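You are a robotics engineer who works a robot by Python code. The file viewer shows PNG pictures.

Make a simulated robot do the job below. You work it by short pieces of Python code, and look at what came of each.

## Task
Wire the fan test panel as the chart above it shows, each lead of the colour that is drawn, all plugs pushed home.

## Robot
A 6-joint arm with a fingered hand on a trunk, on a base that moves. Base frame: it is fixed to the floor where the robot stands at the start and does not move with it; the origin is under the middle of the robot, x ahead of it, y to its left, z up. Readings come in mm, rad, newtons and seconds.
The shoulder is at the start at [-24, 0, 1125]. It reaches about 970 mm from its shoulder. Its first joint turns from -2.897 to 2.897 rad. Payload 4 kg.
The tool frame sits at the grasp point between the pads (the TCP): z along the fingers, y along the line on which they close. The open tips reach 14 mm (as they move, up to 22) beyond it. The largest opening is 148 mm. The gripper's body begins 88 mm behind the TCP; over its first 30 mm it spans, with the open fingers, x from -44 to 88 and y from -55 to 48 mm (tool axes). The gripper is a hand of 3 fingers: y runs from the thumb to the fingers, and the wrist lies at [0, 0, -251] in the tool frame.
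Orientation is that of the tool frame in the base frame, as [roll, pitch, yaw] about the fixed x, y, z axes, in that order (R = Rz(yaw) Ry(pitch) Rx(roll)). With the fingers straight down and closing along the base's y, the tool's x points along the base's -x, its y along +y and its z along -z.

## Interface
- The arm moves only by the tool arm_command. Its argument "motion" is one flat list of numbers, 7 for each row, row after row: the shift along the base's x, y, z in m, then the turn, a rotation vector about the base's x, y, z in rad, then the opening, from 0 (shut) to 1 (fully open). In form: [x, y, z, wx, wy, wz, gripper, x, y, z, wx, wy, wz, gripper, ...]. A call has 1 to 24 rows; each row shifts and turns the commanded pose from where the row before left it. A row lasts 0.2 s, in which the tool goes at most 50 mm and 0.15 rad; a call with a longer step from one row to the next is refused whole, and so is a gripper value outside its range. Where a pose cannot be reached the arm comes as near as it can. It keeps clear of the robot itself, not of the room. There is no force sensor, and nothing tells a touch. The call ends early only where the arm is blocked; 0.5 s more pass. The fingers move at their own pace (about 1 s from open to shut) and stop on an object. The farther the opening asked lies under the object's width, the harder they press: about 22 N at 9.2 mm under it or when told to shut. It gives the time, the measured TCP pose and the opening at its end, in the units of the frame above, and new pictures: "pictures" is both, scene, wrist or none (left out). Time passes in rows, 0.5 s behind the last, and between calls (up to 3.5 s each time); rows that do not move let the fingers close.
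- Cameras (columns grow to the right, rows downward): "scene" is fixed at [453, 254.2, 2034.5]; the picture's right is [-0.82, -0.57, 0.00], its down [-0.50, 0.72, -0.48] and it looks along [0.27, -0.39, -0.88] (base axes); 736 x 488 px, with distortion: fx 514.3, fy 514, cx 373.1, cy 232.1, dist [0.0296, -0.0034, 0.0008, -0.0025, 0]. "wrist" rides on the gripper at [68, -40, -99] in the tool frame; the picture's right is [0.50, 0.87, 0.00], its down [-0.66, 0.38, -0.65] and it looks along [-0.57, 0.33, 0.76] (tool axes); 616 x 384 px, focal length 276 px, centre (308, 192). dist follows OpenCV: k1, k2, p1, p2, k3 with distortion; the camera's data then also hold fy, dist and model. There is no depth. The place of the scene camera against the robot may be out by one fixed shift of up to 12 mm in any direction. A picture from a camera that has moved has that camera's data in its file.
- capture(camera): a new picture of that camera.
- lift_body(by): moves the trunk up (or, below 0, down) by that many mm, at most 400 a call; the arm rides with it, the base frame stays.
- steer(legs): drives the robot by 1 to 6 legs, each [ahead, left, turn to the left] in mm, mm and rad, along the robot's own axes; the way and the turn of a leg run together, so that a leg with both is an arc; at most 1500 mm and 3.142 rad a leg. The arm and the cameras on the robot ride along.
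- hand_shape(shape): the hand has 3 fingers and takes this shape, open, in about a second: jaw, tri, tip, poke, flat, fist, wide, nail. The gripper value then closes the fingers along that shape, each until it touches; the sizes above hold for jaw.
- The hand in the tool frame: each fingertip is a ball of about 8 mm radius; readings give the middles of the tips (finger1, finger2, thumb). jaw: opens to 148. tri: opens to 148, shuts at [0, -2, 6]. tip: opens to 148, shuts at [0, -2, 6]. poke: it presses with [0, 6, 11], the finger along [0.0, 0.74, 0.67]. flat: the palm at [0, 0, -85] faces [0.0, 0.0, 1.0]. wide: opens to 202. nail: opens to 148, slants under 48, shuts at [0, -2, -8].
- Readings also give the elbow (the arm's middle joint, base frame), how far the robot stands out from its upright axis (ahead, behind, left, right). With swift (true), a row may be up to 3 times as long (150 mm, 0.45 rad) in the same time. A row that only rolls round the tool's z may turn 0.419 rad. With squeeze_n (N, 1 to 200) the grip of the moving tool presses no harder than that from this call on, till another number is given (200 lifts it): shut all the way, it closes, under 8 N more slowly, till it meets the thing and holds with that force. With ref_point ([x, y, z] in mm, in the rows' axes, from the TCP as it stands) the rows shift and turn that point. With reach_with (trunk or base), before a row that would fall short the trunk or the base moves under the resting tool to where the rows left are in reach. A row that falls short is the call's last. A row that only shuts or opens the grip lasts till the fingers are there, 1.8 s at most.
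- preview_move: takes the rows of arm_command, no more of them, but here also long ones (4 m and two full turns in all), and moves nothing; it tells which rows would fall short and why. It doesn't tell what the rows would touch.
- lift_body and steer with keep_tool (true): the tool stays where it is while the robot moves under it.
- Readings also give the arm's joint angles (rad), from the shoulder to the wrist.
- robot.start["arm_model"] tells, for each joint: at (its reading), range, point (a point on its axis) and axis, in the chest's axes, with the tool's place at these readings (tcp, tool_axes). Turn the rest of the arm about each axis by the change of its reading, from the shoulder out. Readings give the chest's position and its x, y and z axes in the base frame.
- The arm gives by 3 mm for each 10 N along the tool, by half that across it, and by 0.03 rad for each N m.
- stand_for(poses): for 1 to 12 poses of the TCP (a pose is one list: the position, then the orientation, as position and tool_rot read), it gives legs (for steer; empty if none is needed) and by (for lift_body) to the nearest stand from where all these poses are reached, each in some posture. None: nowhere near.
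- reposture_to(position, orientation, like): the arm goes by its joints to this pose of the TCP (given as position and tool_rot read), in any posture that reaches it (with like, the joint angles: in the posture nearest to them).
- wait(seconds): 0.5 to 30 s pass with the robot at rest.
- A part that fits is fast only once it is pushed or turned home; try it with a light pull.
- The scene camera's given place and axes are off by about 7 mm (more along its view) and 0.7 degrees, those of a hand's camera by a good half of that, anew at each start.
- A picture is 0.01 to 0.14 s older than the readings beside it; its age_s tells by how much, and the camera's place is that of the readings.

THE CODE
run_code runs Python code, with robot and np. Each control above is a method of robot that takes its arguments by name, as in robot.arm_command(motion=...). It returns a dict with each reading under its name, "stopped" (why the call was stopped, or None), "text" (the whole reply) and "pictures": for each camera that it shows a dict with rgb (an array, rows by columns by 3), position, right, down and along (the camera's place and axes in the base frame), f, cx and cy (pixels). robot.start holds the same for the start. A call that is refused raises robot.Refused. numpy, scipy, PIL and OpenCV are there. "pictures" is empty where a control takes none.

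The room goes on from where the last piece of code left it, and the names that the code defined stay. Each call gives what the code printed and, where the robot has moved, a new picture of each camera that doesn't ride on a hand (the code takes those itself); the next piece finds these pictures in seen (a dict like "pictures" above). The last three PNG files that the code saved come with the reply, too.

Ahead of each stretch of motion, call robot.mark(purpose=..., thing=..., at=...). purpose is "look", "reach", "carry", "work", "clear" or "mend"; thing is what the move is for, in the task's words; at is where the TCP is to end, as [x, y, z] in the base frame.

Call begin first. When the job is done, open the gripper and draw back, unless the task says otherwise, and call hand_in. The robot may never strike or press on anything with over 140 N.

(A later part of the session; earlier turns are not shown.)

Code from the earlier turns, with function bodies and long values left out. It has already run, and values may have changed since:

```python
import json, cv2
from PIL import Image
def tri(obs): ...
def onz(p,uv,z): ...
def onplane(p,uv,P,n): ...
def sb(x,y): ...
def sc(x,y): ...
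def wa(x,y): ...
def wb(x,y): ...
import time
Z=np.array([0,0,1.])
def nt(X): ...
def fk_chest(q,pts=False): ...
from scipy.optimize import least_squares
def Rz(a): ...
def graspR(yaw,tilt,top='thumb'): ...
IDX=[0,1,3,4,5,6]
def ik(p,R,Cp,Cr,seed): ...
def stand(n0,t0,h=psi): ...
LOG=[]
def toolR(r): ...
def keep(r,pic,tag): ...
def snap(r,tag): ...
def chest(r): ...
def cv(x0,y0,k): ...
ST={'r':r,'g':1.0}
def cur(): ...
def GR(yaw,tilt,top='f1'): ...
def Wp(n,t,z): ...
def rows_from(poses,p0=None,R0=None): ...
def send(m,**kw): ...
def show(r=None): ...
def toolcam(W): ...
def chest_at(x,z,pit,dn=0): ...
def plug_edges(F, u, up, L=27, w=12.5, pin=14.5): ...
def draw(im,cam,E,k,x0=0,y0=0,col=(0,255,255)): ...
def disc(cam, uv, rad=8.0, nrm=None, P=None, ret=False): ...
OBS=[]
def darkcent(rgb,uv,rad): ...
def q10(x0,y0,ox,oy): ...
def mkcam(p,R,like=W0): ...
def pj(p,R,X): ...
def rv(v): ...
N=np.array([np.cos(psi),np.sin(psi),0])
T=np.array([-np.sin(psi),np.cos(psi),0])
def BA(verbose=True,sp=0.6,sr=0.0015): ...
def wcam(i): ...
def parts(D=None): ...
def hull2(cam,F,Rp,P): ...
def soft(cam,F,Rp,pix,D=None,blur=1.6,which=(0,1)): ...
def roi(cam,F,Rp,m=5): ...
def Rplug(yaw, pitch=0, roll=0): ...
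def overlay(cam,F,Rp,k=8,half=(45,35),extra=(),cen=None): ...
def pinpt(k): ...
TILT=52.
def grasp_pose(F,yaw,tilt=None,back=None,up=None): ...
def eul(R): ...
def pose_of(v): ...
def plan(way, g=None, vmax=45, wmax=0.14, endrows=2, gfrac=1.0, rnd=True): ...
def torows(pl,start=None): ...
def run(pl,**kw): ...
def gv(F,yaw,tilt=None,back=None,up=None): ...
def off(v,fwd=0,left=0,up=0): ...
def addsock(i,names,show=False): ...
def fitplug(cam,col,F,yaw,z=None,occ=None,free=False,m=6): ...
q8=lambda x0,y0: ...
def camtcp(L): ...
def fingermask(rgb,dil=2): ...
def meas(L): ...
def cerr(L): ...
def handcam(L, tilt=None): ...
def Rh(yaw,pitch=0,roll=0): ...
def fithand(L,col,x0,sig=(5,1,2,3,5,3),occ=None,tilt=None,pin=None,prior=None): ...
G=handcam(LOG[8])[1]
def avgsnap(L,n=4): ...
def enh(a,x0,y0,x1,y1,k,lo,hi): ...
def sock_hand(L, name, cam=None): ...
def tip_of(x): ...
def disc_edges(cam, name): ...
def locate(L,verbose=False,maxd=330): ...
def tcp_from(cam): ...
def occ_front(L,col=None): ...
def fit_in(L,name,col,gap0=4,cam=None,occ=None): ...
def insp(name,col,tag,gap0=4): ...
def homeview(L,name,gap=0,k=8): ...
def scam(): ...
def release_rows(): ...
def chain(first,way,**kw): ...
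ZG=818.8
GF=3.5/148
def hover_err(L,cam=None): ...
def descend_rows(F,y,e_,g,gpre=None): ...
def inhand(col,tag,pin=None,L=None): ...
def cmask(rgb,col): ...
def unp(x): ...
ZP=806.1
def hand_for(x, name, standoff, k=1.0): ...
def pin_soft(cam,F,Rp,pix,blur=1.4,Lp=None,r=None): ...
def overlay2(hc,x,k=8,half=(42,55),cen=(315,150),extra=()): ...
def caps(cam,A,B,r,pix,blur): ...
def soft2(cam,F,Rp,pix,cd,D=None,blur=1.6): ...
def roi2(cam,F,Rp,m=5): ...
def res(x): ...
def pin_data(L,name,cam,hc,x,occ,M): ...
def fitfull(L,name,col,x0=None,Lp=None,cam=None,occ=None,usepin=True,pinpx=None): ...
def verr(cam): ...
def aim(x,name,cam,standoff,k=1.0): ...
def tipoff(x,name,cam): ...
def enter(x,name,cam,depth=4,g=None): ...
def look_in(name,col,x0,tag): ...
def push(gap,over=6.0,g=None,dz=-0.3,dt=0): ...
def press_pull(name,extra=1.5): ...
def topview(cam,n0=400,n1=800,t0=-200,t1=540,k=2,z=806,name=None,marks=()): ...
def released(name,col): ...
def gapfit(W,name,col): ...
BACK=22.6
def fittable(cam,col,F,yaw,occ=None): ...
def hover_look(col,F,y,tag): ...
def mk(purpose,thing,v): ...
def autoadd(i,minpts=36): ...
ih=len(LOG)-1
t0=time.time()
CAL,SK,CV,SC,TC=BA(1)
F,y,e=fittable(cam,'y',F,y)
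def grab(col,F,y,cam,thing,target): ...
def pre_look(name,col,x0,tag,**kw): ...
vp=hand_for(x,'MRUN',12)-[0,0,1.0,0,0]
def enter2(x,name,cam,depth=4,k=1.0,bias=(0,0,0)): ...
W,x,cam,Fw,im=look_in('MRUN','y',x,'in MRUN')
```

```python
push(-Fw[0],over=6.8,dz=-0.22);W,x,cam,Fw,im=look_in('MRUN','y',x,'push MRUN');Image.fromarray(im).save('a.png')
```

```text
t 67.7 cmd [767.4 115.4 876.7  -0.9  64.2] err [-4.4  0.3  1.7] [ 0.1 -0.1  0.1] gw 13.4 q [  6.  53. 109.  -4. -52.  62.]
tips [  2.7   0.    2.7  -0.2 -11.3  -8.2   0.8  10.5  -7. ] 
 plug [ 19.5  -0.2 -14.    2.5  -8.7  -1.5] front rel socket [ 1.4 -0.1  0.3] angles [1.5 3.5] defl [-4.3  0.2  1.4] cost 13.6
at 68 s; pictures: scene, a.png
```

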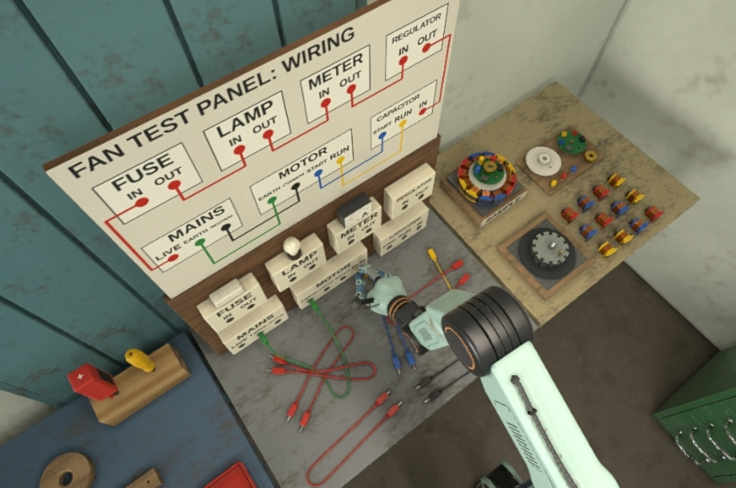

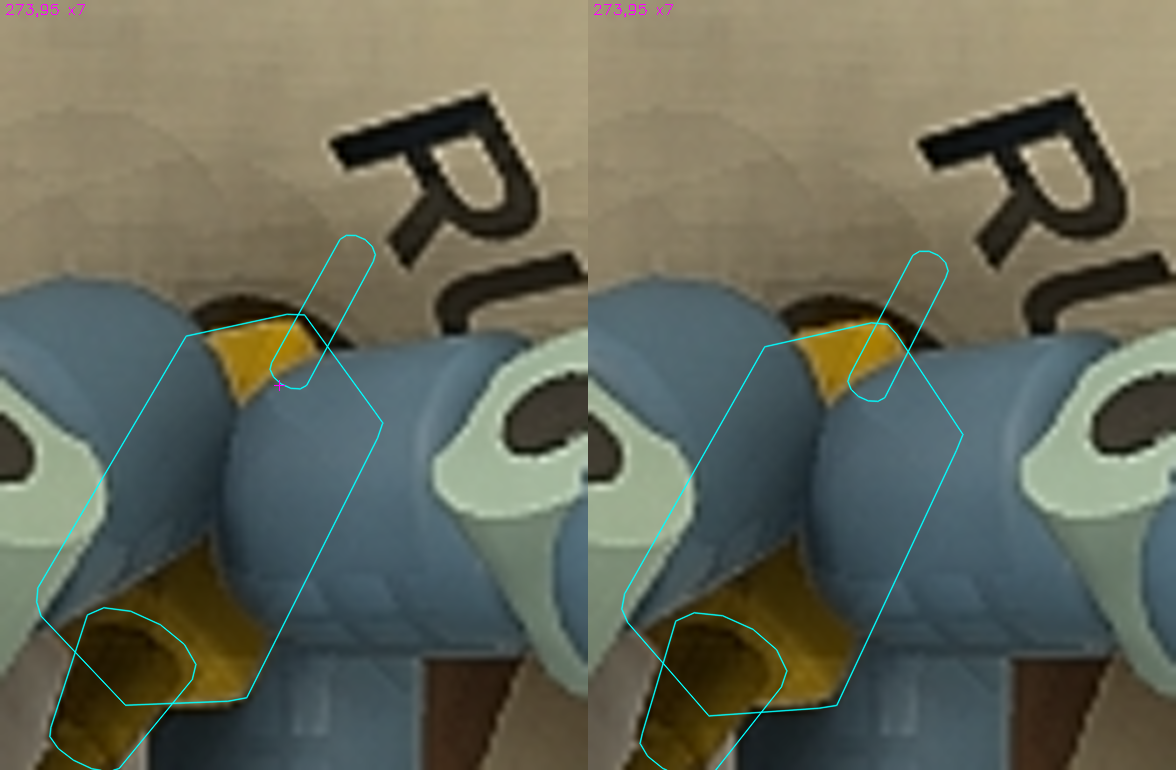

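```python
def pull_release(name,col,x,cam,Fw0,thing):
    g=ST['g'];p=nt(tcp_from(cam)[0]);vn=ST['cmd'].copy();vn[0]=p[0];vn[2]=ST['neutral'][2]
    mk('work','light pull on '+thing,vn)
    r=run([(vn,g),(vn+[-2.5,0,0.5,0,0],g)]);W,x,cam,Fw,b=look_in(name,col,x,'pull '+name)
    if Fw[0]<min(Fw0[0],0.5)-1.3:
        print('MOVED on pull');Image.fromarray(b).save('a.png');return False
    mk('clear',thing,ST['cmd']+[-13,0,14,0,0]);run(release_rows())
    Image.fromarray(np.hstack([b[:700,588:],released(name,col)])).save('a.png');topview(scam(),name='b.png');return True
pull_release('MRUN','y',x,cam,Fw,'yellow plug in MOTOR RUN')
```

```text
t 68.8 cmd [760.6 115.4 878.7  -0.9  64.2] err [ 0.8  0.2 -1.5] [ 0.1 -0.3 -0. ] gw 13.4 q [  6.  53. 109.  -4. -52.  62.]
tips [  4.6   0.6   2.5  -0.2 -11.3  -8.2  -0.   10.8  -8.6] 
 plug [ 21.    2.3 -11.4   7.8  -2.    0.4] front rel socket [1.3 2.2 3.1] angles [ 7.  10.2] defl [ 1.4 -0.  -0.6] cost 17.0
t 70.3 cmd [747.6 115.4 892.7  -0.9  64.2] err [ 0.5  0.4 -0.2] [ 0.1 -0.3 -0. ] gw 24.6 q [  6.  50. 113.  -4. -53.  62.]
MRUN gap,yaw,roll [-0.28, -0.56, -13.6]
at 70 s; pictures: scene, a.png, b.png
```

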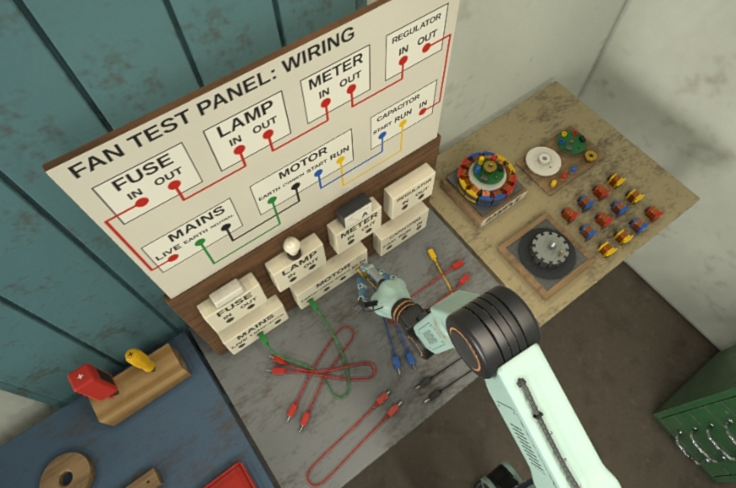

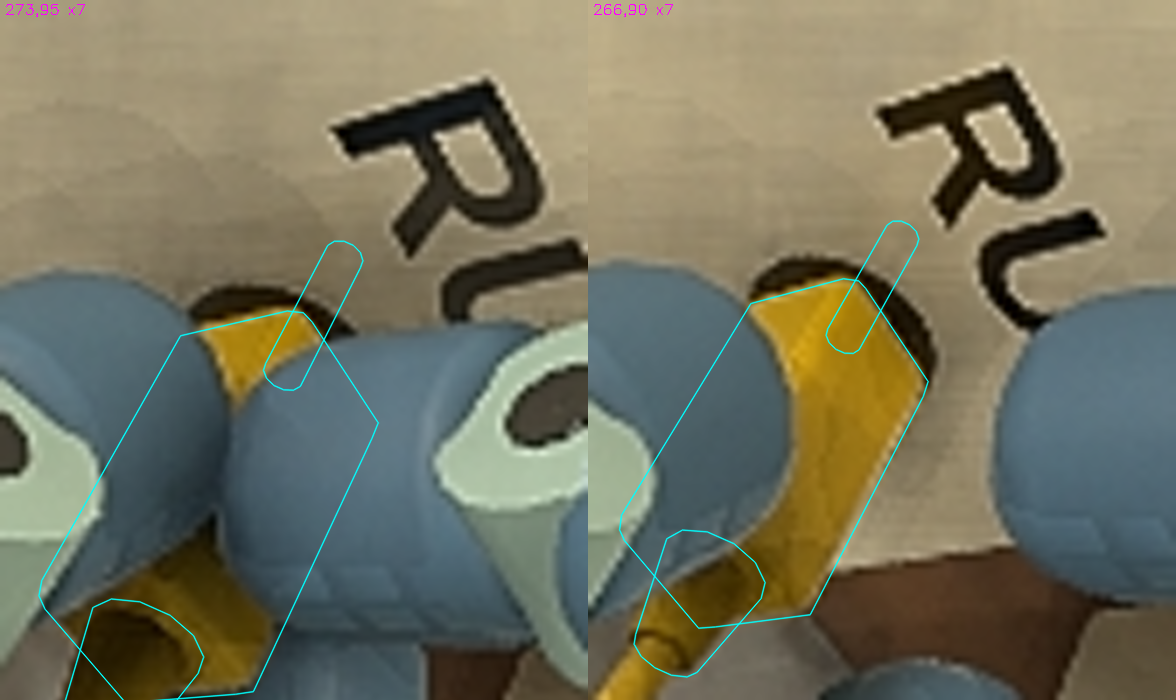

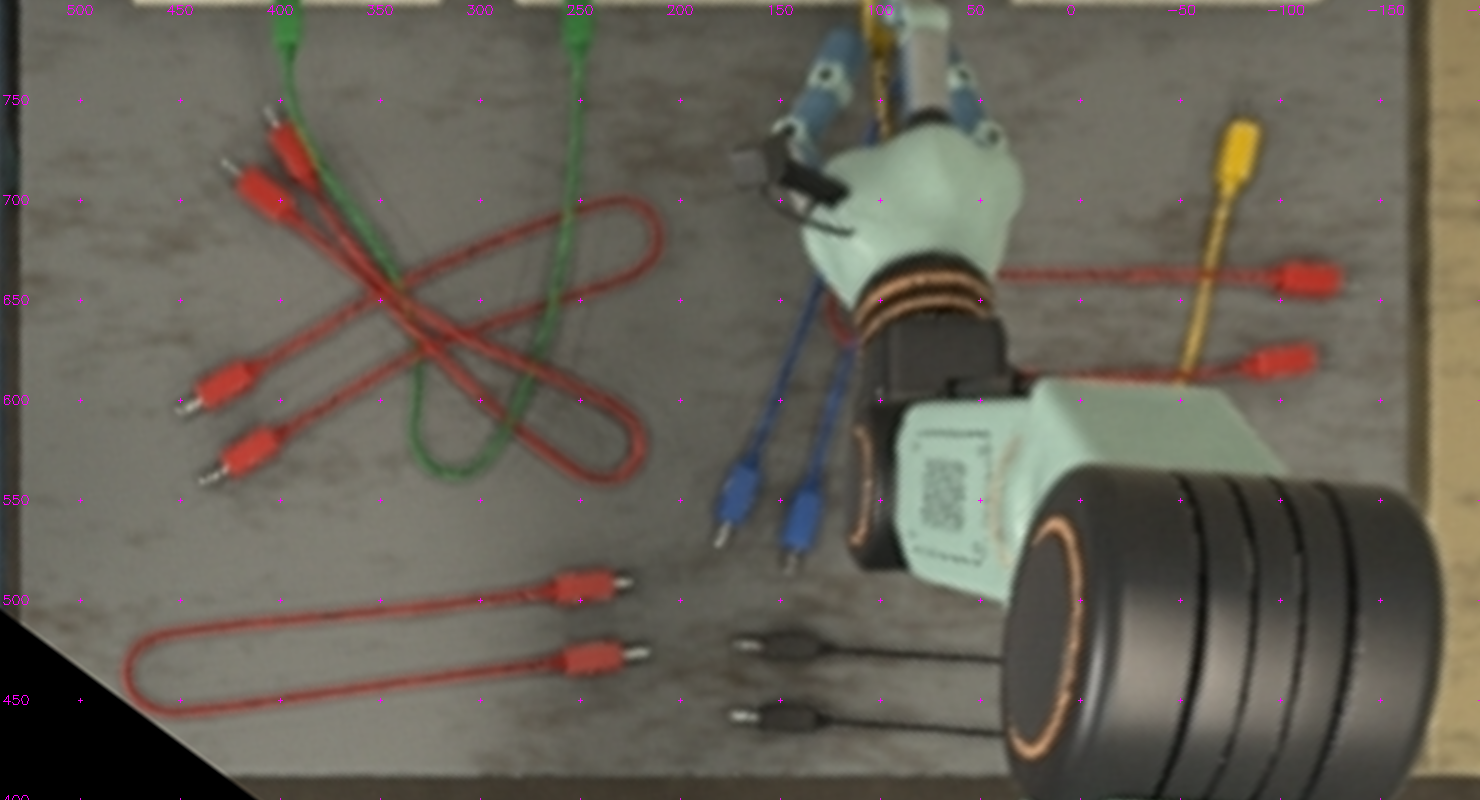

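```python
F=Wp(737,-82,ZP);y=-10;vg=gv(F,y);mk('reach','yellow lead, second plug',vg)
r=run(plan([[705,95,915,-2,60],[685,-35,895,-8,TILT],off(vg,-14,10,30)],g=25/148));cam,F,y=hover_look('y',F,y,'hover y2')
```

```text
t 72.2 cmd [702.7 -65.8 848.1 -10.   52. ] err [ 2.1 -1.  -1.3] [-0.1 -0.1 -0. ] gw 26.1 q [ 25.  52. 108. -20. -38.  69.]
  locate {'CIN': 48} [-0.6 -1.  -0.6] [ 0.   0.3 -0.4]
plug [737.6 -81.5 806.1] -11.4 rms 0.113
at 72 s; pictures: scene, a.png
```

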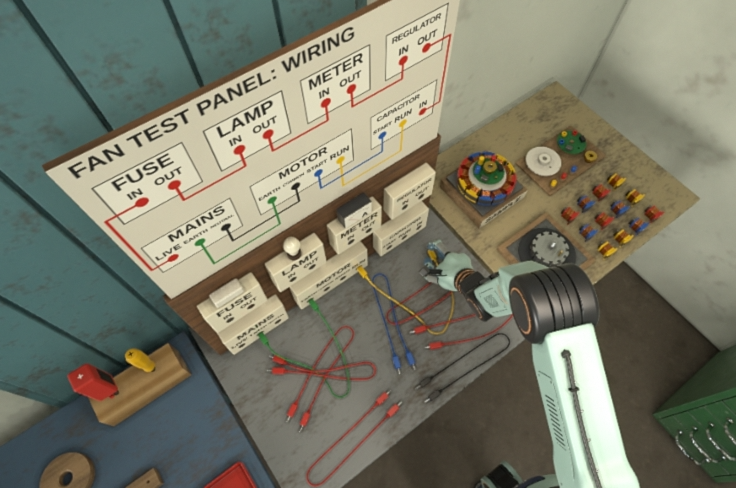

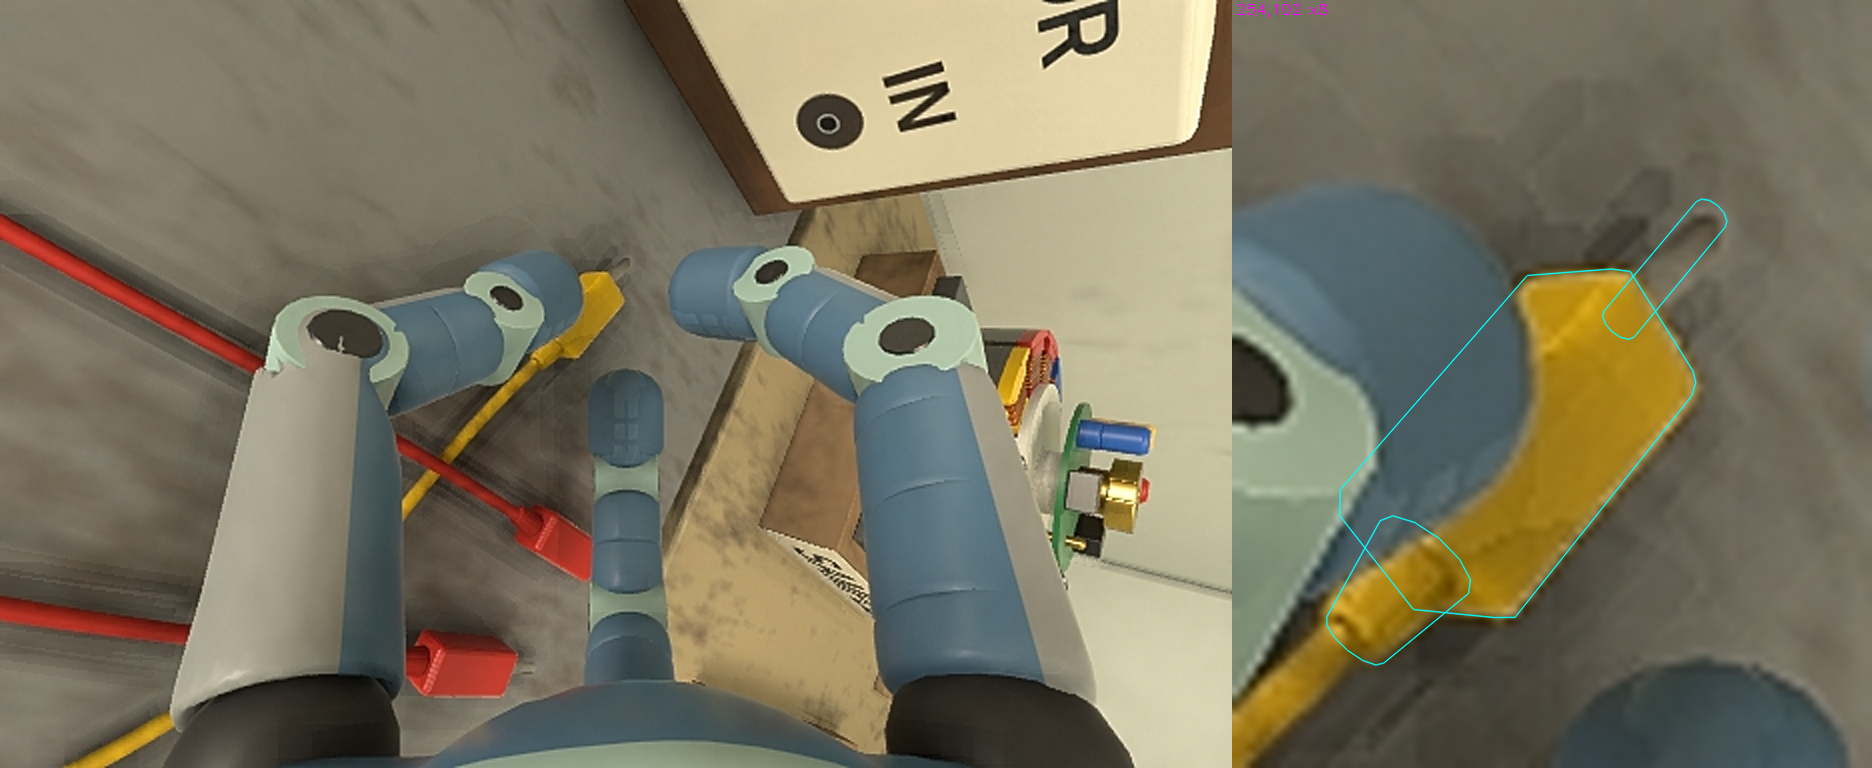

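```python
def hover_err(L,cam=None):
    cam=cam or locate(L);p=nt(tcp_from(cam)[0]);m=nt(meas(L)[0]);e=(p-ST['cmd'][:3])*0.55;e[2]=0.5*((p[2]-0.5+m[2])/2-ST['cmd'][2]);return np.r_[e,0,0]
def held(x):
    tp=LOG[-1]['tips']@G.T;ok=(tp[2,1]-tp[1,1]>20.5)and tp[0,2]>0.5 and 17<x[0]<28 and abs(x[3])<8 and -18<x[4]<6
    if not ok: print('GRIP NOT AS EXPECTED')
    return ok
x=grab('y',F,y,cam,'yellow lead, second plug to CAPACITOR RUN','CRUN');x_lift=x.copy()
if held(x):
    import shutil;shutil.copy('a.png','b.png')
    vp=hand_for(x,'CRUN',12)-[0,0,0.3,0,0];print(vp)
    r=run(plan([[703,-62,878,-6,57],vp],vmax=26));W,x,cam,to,an=pre_look('CRUN','y',x,'pre CRUN')
```

```text
hover err [ 1.1 -0.7 -0.2  0.   0. ]
t 74.7 cmd [714.4 -76.3 819.  -11.4  52. ] err [ 0.1 -1.   2.3] [-0.  -0.1 -0. ] gw 13.0 q [ 25.  56. 103. -18. -38.  69.]
closed tips [  2.   -0.2   2.1   0.8 -12.5  -6.3  -0.6  10.3  -7.9]
t 75.8 cmd [712.4 -75.9 841.  -11.4  52. ] err [0.  0.2 0.1] [-0.  -0.1  0.1] gw 12.8 q [ 25.  53. 105. -18. -37.  69.]
tips [  2.   -0.2   2.1   1.1 -12.3  -7.7  -0.6  10.3  -7.9] 
 plug [ 22.9  -0.  -14.9   2.   -7.5  -0.7] cost 8.5
[733.4 -26.4 879.8  -2.   59.5]
t 77.5 cmd [733.4 -26.4 879.8  -2.   59.5] err [ 1.3  1.8 -0.1] [-0.1  0.1 -0. ] gw 12.3 q [ 23.  51. 108. -25. -45.  70.]
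tips [  3.1  -0.5   2.2   0.4 -12.2  -7.5  -0.2  11.8  -8.1] 
 plug [ 23.   -0.3 -15.3  -0.1  -7.8  -2.5] cost 16.7 pin used True {'CSTART': 48, 'CRUN': 48} 
 tip rel socket [-11.2   0.8  -0.7] angles [-2.  -0.5]
at 77 s; pictures: scene, b.png, a.png
```

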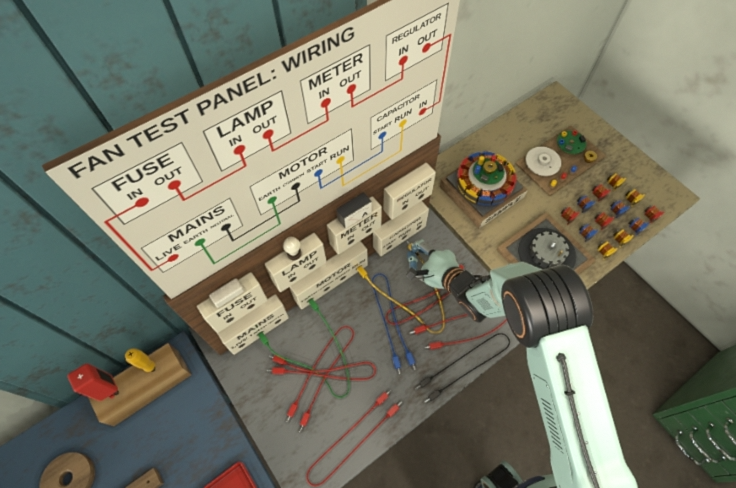

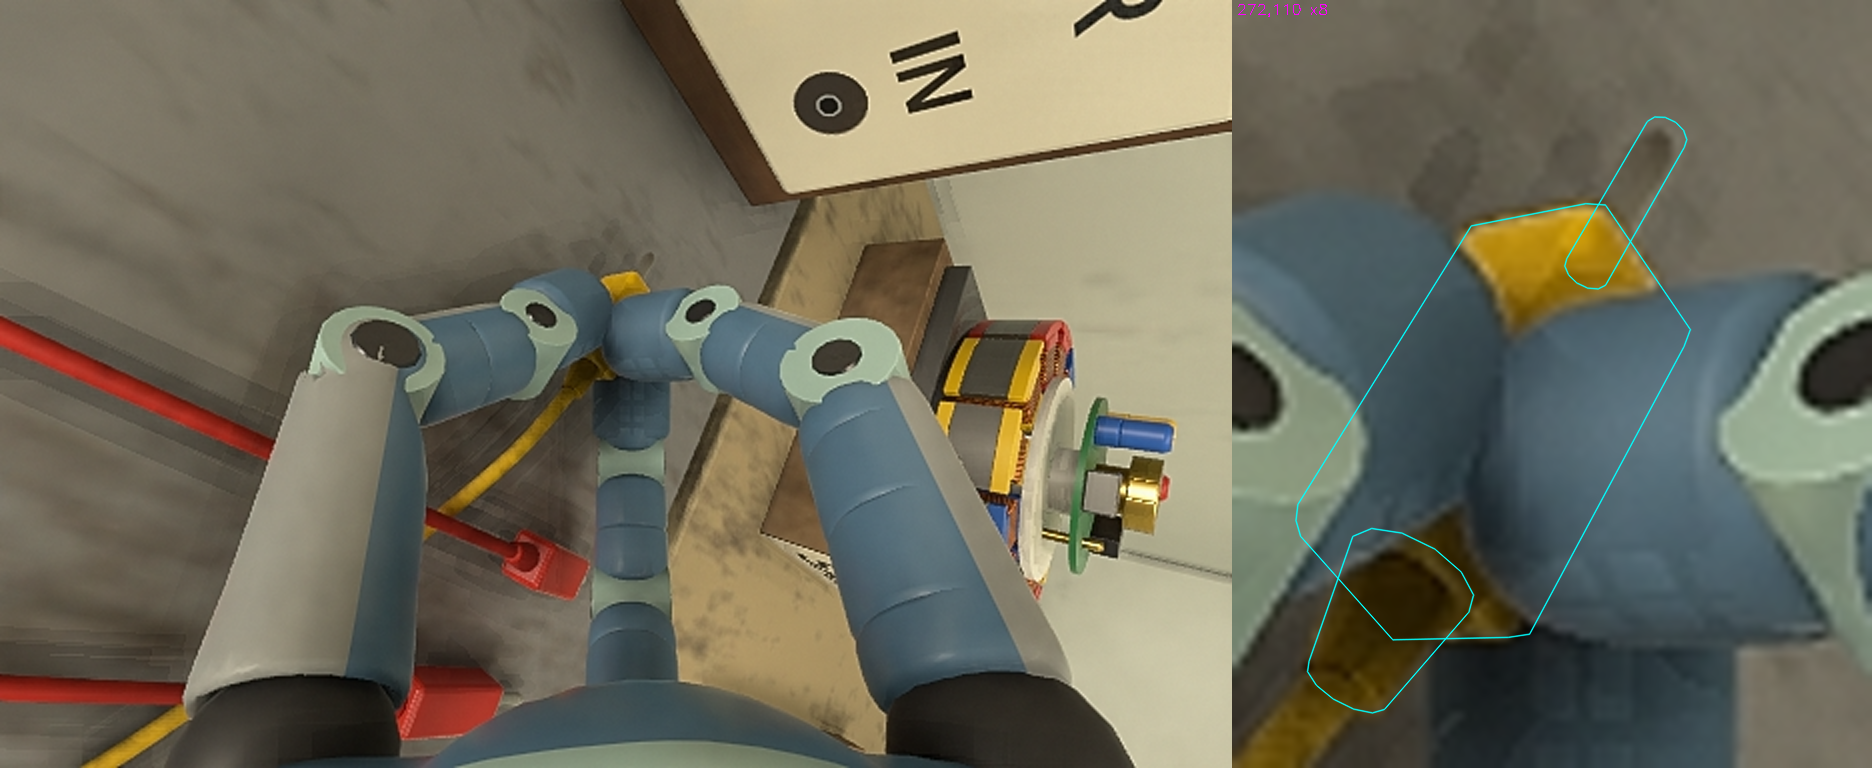

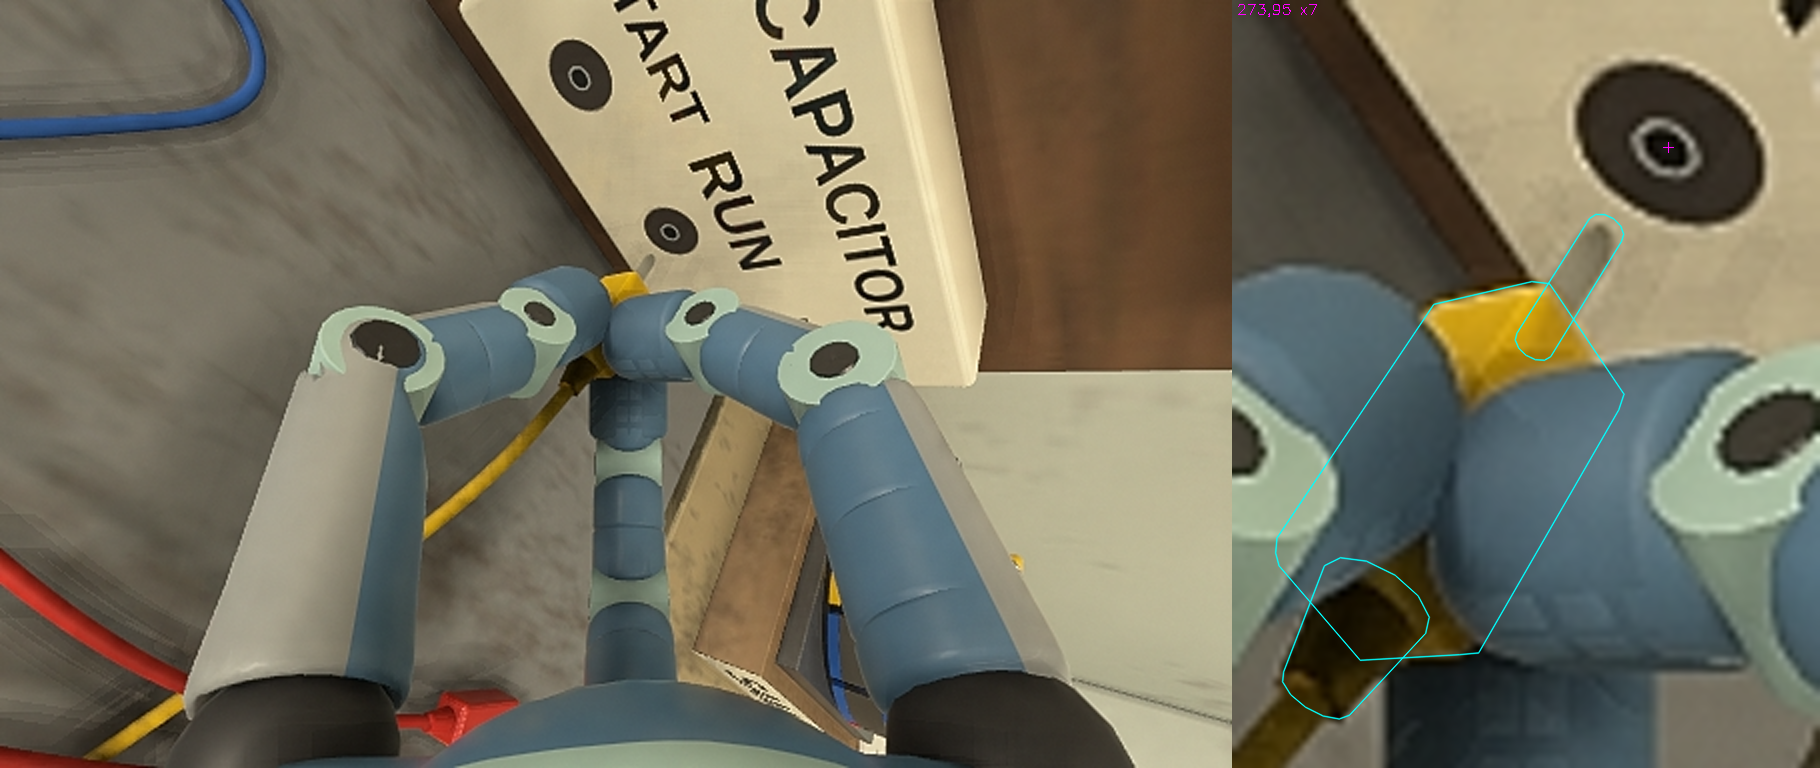

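```python
def insert(name,col,x,cam,thing,over=6.8):
    mk('work','push '+thing,np.r_[nt(SK[name])+[-22,0,11]])
    enter2(x,name,cam,depth=4.3);W,x,cam,Fw,im1=look_in(name,col,x,'in '+name)
    if not(-11.9<Fw[0]<-7 and abs(Fw[1])<1.6 and abs(Fw[2])<2.2):
        print('ENTRY DOUBTFUL');Image.fromarray(im1).save('a.png');return False,x,cam,Fw
    push(-Fw[0],over=over,dz=-0.24);W,x,cam,Fw,im2=look_in(name,col,x,'push '+name)
    Image.fromarray(np.hstack([im1[:,:588],im2[:,588:]])).save('c.png')
    if Fw[0]<-0.8: print('NOT HOME');return False,x,cam,Fw
    return pull_release(name,col,x,cam,Fw,thing),x,cam,Fw
x[3]=0.4;x[4]=-7.3;x[2]=-15.1;x[1]=-0.2
ok,x,cam,Fw=insert('CRUN','y',x,cam,'yellow plug in CAPACITOR RUN');print(ok)
```

```text
t 79.0 cmd [748.9 -28.6 880.4  -0.4  59.3] err [ 0.3 -0.1 -1.6] [-0.2  0.   0. ] gw 12.7 q [ 23.  52. 104. -28. -43.  72.]
tips [  3.1  -0.5   2.2   0.4 -12.2  -7.5   0.2  10.4  -7. ] 
 plug [ 23.4  -0.5 -15.2   0.8  -7.   -1. ] front rel socket [-9.9 -0.9 -0.3] angles [0.4 0.4] defl [ 0.1  1.  -0.2] cost 12.3
t 80.7 cmd [765.6 -28.6 878.7  -0.4  59.3] err [-4.3  1.2  1.3] [-0.1  0.  -0.1] gw 13.2 q [ 23.  53. 102. -29. -41.  74.]
tips [  3.1  -0.5   2.2   0.4 -12.2  -7.5  -0.8  10.9  -6.7] 
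 plug [22.2  3.  -8.4  9.1  8.3  0.3] front rel socket [-0.7  2.6  7. ] angles [ 9.1 15.4] defl [-5.3  1.1  2.2] cost 19.5
t 81.6 cmd [757.8 -28.6 880.9  -0.4  59.3] err [ 1.7  0.4 -0.7] [-0.1 -0.1  0.1] gw 13.1 q [ 23.  52. 102. -29. -42.  73.]
tips [  1.8  -0.    1.5   0.4 -12.2  -7.5  -0.8  10.9  -6.7] 
 plug [ 23.1   2.8 -11.    8.5   3.6   2.7] front rel socket [-0.2  2.8  5. ] angles [ 8.2 10.8] defl [1.6 1.5 0.5] cost 23.6
t 83.1 cmd [744.8 -28.6 894.9  -0.4  59.3] err [ 0.5  1.3 -0.6] [-0.1 -0.1  0. ] gw 23.8 q [ 24.  49. 106. -29. -43.  73.]
CRUN gap,yaw,roll [0.09, 1.69, -1.96]
True
at 83 s; pictures: scene, c.png, a.png, b.png
```

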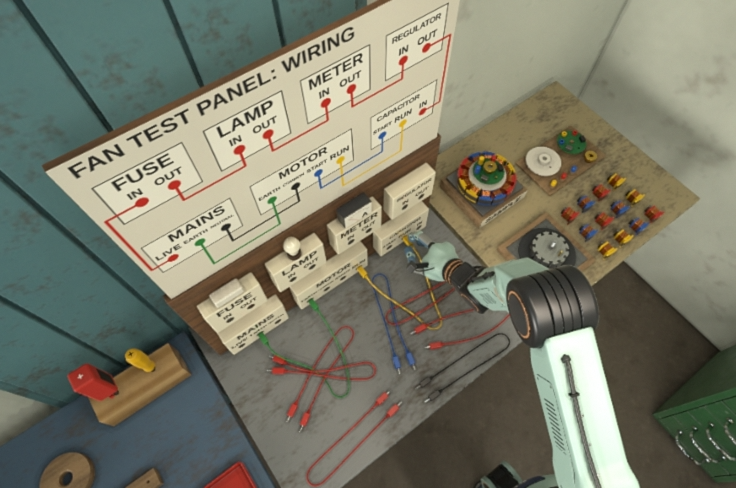

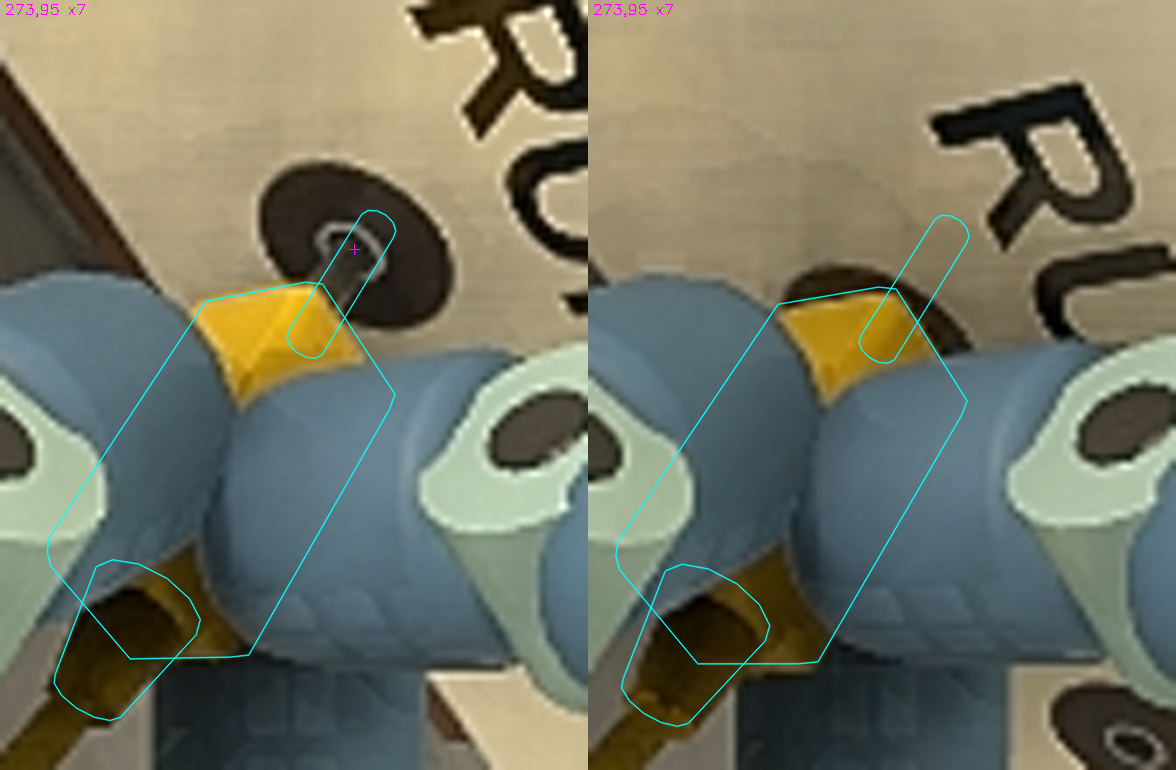

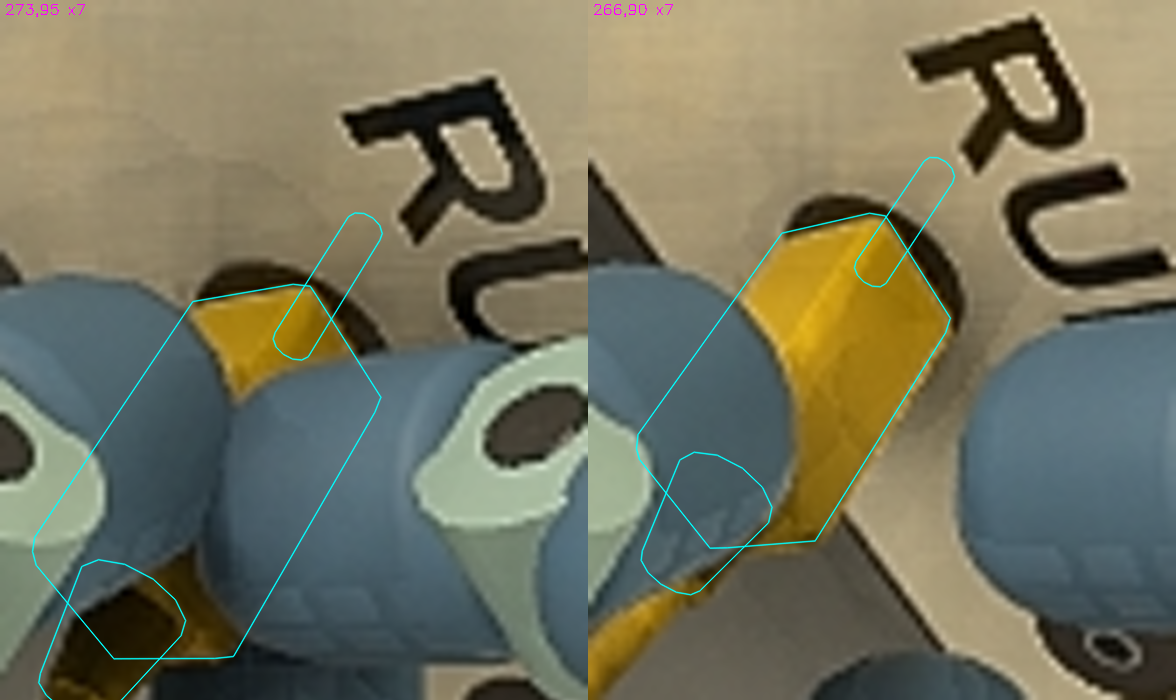

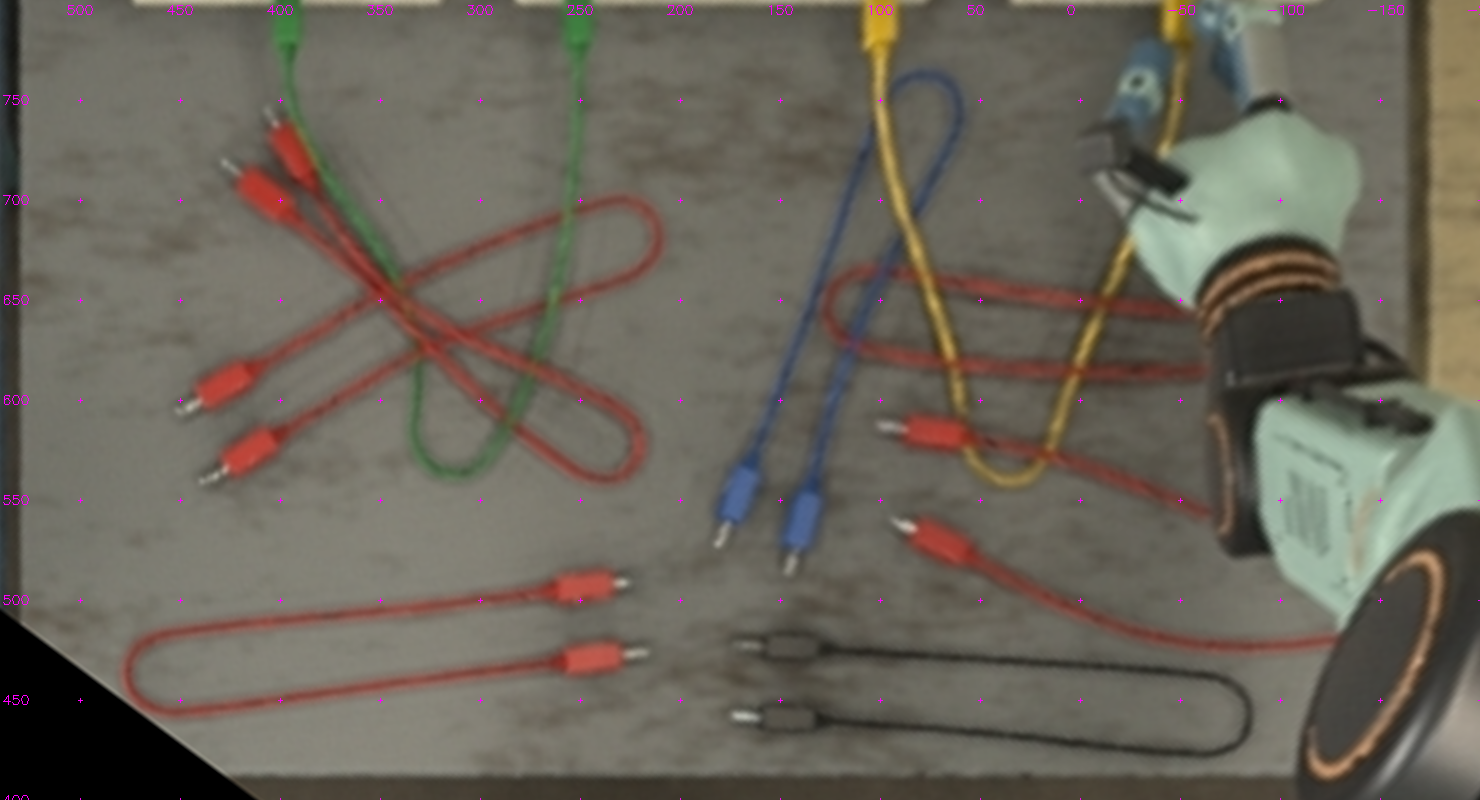

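```python
c,cr=chest(ST['r'])
def ikv(v,seed): return ik(*pose_of(v),c,cr,seed)
def wristpt(v): p,R=pose_of(v);return nt(p-R[:,2]*251)
for nm,F_,y_ in[('b1',Wp(541,176,ZP),158),('b2',Wp(527,143,ZP),161)]:
    for tl in(44,48,52):
        for yh in (145,150,155):
            P_=F_-Rplug(y_)[:,0]*22.6;v=np.r_[nt(P_)[:2],819,yh,tl];q,e=ikv(v,[0,1.2,0,1,-2.6,-1.4,1.3]);print(nm,tl,yh,np.degrees(q[IDX]).round(),round(e,1),wristpt(v))
cam=locate(LOG[-1]);print('box top z',nt(onplane(SC,sb(640,865),SK['MRUN'],N)),'upper box bottom',nt(onplane(SC,sb(893,628),SK['MRUN'],N)),'top',nt(onplane(SC,sb(868,503),SK['MRUN'],N)))
```

```text
b1 44 145 [  10.   66.   68. -161.  -82.   77.] 0.0 [704.8  67.5 999.6]
b1 44 150 [   8.   66.   66. -163.  -84.   75.] 0.0 [713.   80.4 999.6]
b1 44 155 [   8.   67.   65. -164.  -85.   72.] 8.3 [720.   93.8 999.6]
b1 48 145 [  10.   69.   63. -160.  -88.   77.] 0.0 [714.8  60.5 987. ]
b1 48 150 [   9.   70.   61. -162.  -90.   75.] 0.0 [723.5  74.3 987. ]
b1 48 155 [   8.   71.   59. -164.  -91.   73.] 5.5 [731.   88.7 987. ]
b1 52 145 [  10.   72.   58. -159.  -93.   77.] 0.0 [724.   54.1 973.5]
b1 52 150 [   9.   73.   55. -162.  -96.   76.] 0.0 [733.2  68.6 973.5]
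b1 52 155 [   8.   74.   53. -164.  -98.   73.] 2.1 [741.2  83.9 973.5]
b2 44 145 [  13.   65.   71. -162.  -81.   74.] 0.0 [691.2  35.6 999.6]
b2 44 150 [  12.   65.   69. -164.  -83.   72.] 4.4 [699.4  48.5 999.6]
b2 44 155 [  11.   66.   68. -164.  -83.   69.] 16.0 [706.4  62.  999.6]
b2 48 145 [  13.   68.   66. -162.  -87.   74.] 0.0 [701.2  28.7 987. ]
b2 48 150 [  12.   68.   64. -164.  -89.   72.] 1.9 [709.9  42.4 987. ]
b2 48 155 [  12.   69.   63. -164.  -90.   69.] 14.2 [717.4  56.8 987. ]
b2 52 145 [  13.   71.   61. -161.  -92.   75.] 0.0 [710.4  22.2 973.5]
b2 52 150 [  12.   72.   59. -164.  -94.   73.] 0.0 [719.7  36.7 973.5]
b2 52 155 [  12.   73.   57. -164.  -96.   70.] 11.7 [727.6  52.1 973.5]
box top z [783.7 284.3 946.4] upper box bottom [ 783.7  165.1 1004.7] top [ 783.7  167.8 1106.9]
at 83 s; pictures: none, as the robot has not moved
```

```python
def check(pl,verbose=True):
    c,cr=chest(ST['r']);q=np.array(ST['r']['joint angles']);out=[]
    for v,g in pl:
        q,e=ik(*pose_of(v),c,cr,q);_,_,Pp=fk_chest(q,True);p,R=pose_of(v);Pw=cr@Pp[5]+c
        ax=np.cross(cr@(Pp[5]-Pp[4]),R[:,2]);ax/=np.linalg.norm(ax)+1e-9;a=abs(ax@N)
        out.append(np.r_[e,Pw@N+43*np.sqrt(1-a*a)+48*a,(p+R@[85,-50,-99])@N,np.degrees(q[IDX])])
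    out=np.array(out);print('rows',len(pl),'max ik err %.1f'%out[:,0].max(),'wrist n %.0f'%out[:,1].max(),'cam n %.0f'%out[:,2].max(),'q min',out[:,3:].min(0).round(),'max',out[:,3:].max(0).round(),'max step',np.abs(np.diff(out[:,3:],axis=0)).max(0).round() if len(pl)>1 else '')
    return out[:,0].max()<1 and out[:,1].max()<770 and out[:,2].max()<770
def gv2(F,y,yh,tl,back=None):
    # pinch on the plug's axis although the hand may be turned and tilted otherwise
    P_=F-Rplug(y)[:,0]*(BACK if back is None else back);fw=-7.75*np.cos(np.radians(tl))+6*np.sin(np.radians(tl))
    return off(np.r_[nt(P_)[:2],ZG,yh,tl],-fw)
F=Wp(541,176,ZP);y=158;vg=gv2(F,y,146,44);vh=off(vg,-8,12,30)
pl=plan([[690,-15,925,10,55],[590,110,915,110,46],vh],g=27/148)
if check(pl):
    mk('reach','blue lead, first plug',vg);r=run(pl);cam,F,y=hover_look('b',F,y,'hover b1')
```

```text
rows 20 max ik err 0.0 wrist n 763 cam n 659 q min [  11.   43.   69. -162.  -84.   76.] max [ 33.  62. 112. -38. -43.  97.] max step [ 3.  2.  3. 13.  3.  5.]
t 87.5 cmd [560.7 153.9 848.8 146.   44. ] err [ 0.9  2.5 -0.3] [ 0.2 -0.  -0.1] gw 27.2 q [  10.   63.   68. -162.  -85.   76.]
plug [539.3 177.8 806.1] 159.0 rms 0.096
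at 88 s; pictures: scene, a.png
```

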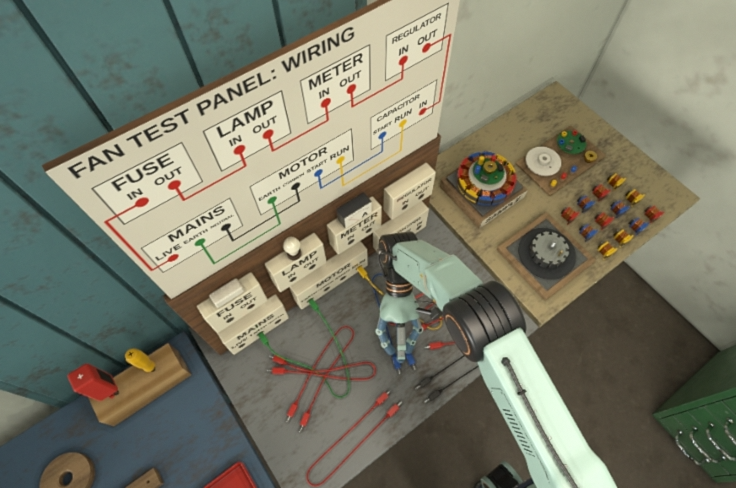

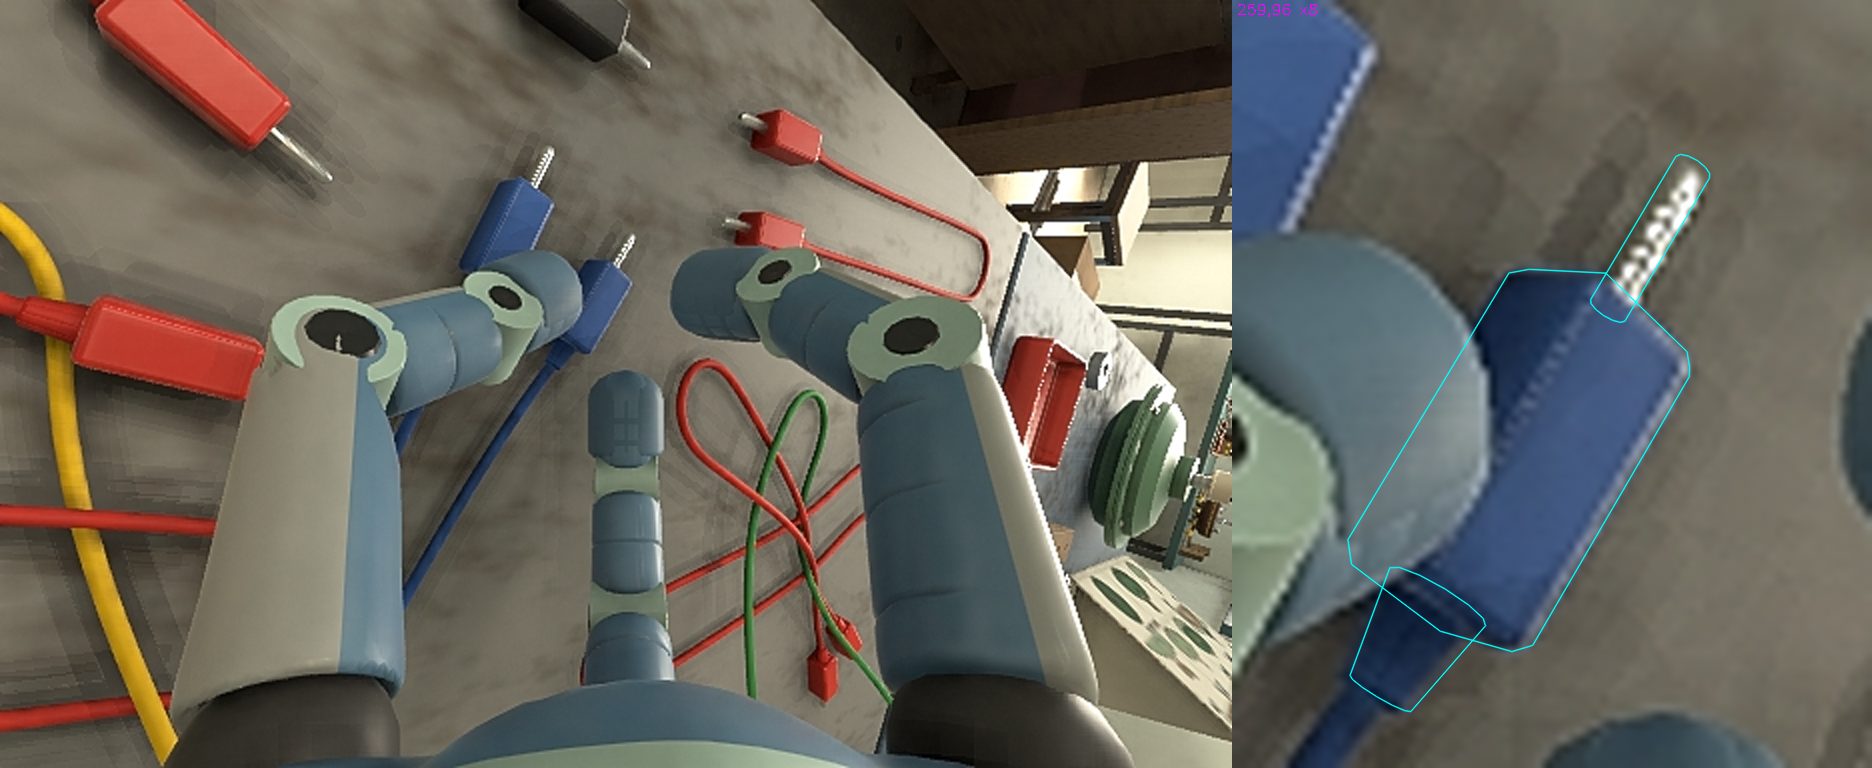

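```python
e_=hover_err(LOG[-1],cam);print(e_);vg=gv2(F,y,147,44,back=21.3)-e_
pl=plan([off(vg,0,0,13),vg],vmax=15)+[(vg,GF)]*3;check(pl)
r=run(pl);W=snap(r,'closed b1');x,hc,cam,cs,_=fitfull(W,None,'b',x0=[21,1,-8.5,4,7,0]);print('tips',(W['tips']@G.T).ravel(),'\n plug',x,'cost %.1f'%cs)
Image.fromarray(np.hstack([cv2.resize(W['rgb'],None,fx=2,fy=2,interpolation=cv2.INTER_CUBIC),overlay2(hc,x,k=8,half=(40,48),cen=(312,158))])).save('a.png')
```

```text
[1.3 0.8 0.1 0.  0. ]
rows 7 max ik err 0.0 wrist n 762 cam n 540 q min [   9.   63.   69. -162.  -84.   76.] max [  10.   65.   70. -162.  -82.   76.] max step [1. 1. 0. 0. 1. 0.]
t 89.8 cmd [556.6 170.  818.7 147.   44. ] err [ 1.4  2.  -0.8] [ 0.1 -0.   0.1] gw 16.6 q [   9.   66.   68. -161.  -83.   76.]
tips [ 12.1   0.4   5.8   0.1 -14.8  -9.8  -0.7  13.2  -8.4] 
 plug [ 21.4  -0.4 -13.8   0.4  -4.9  -0.3] cost 3.3
at 90 s; pictures: scene, a.png
```

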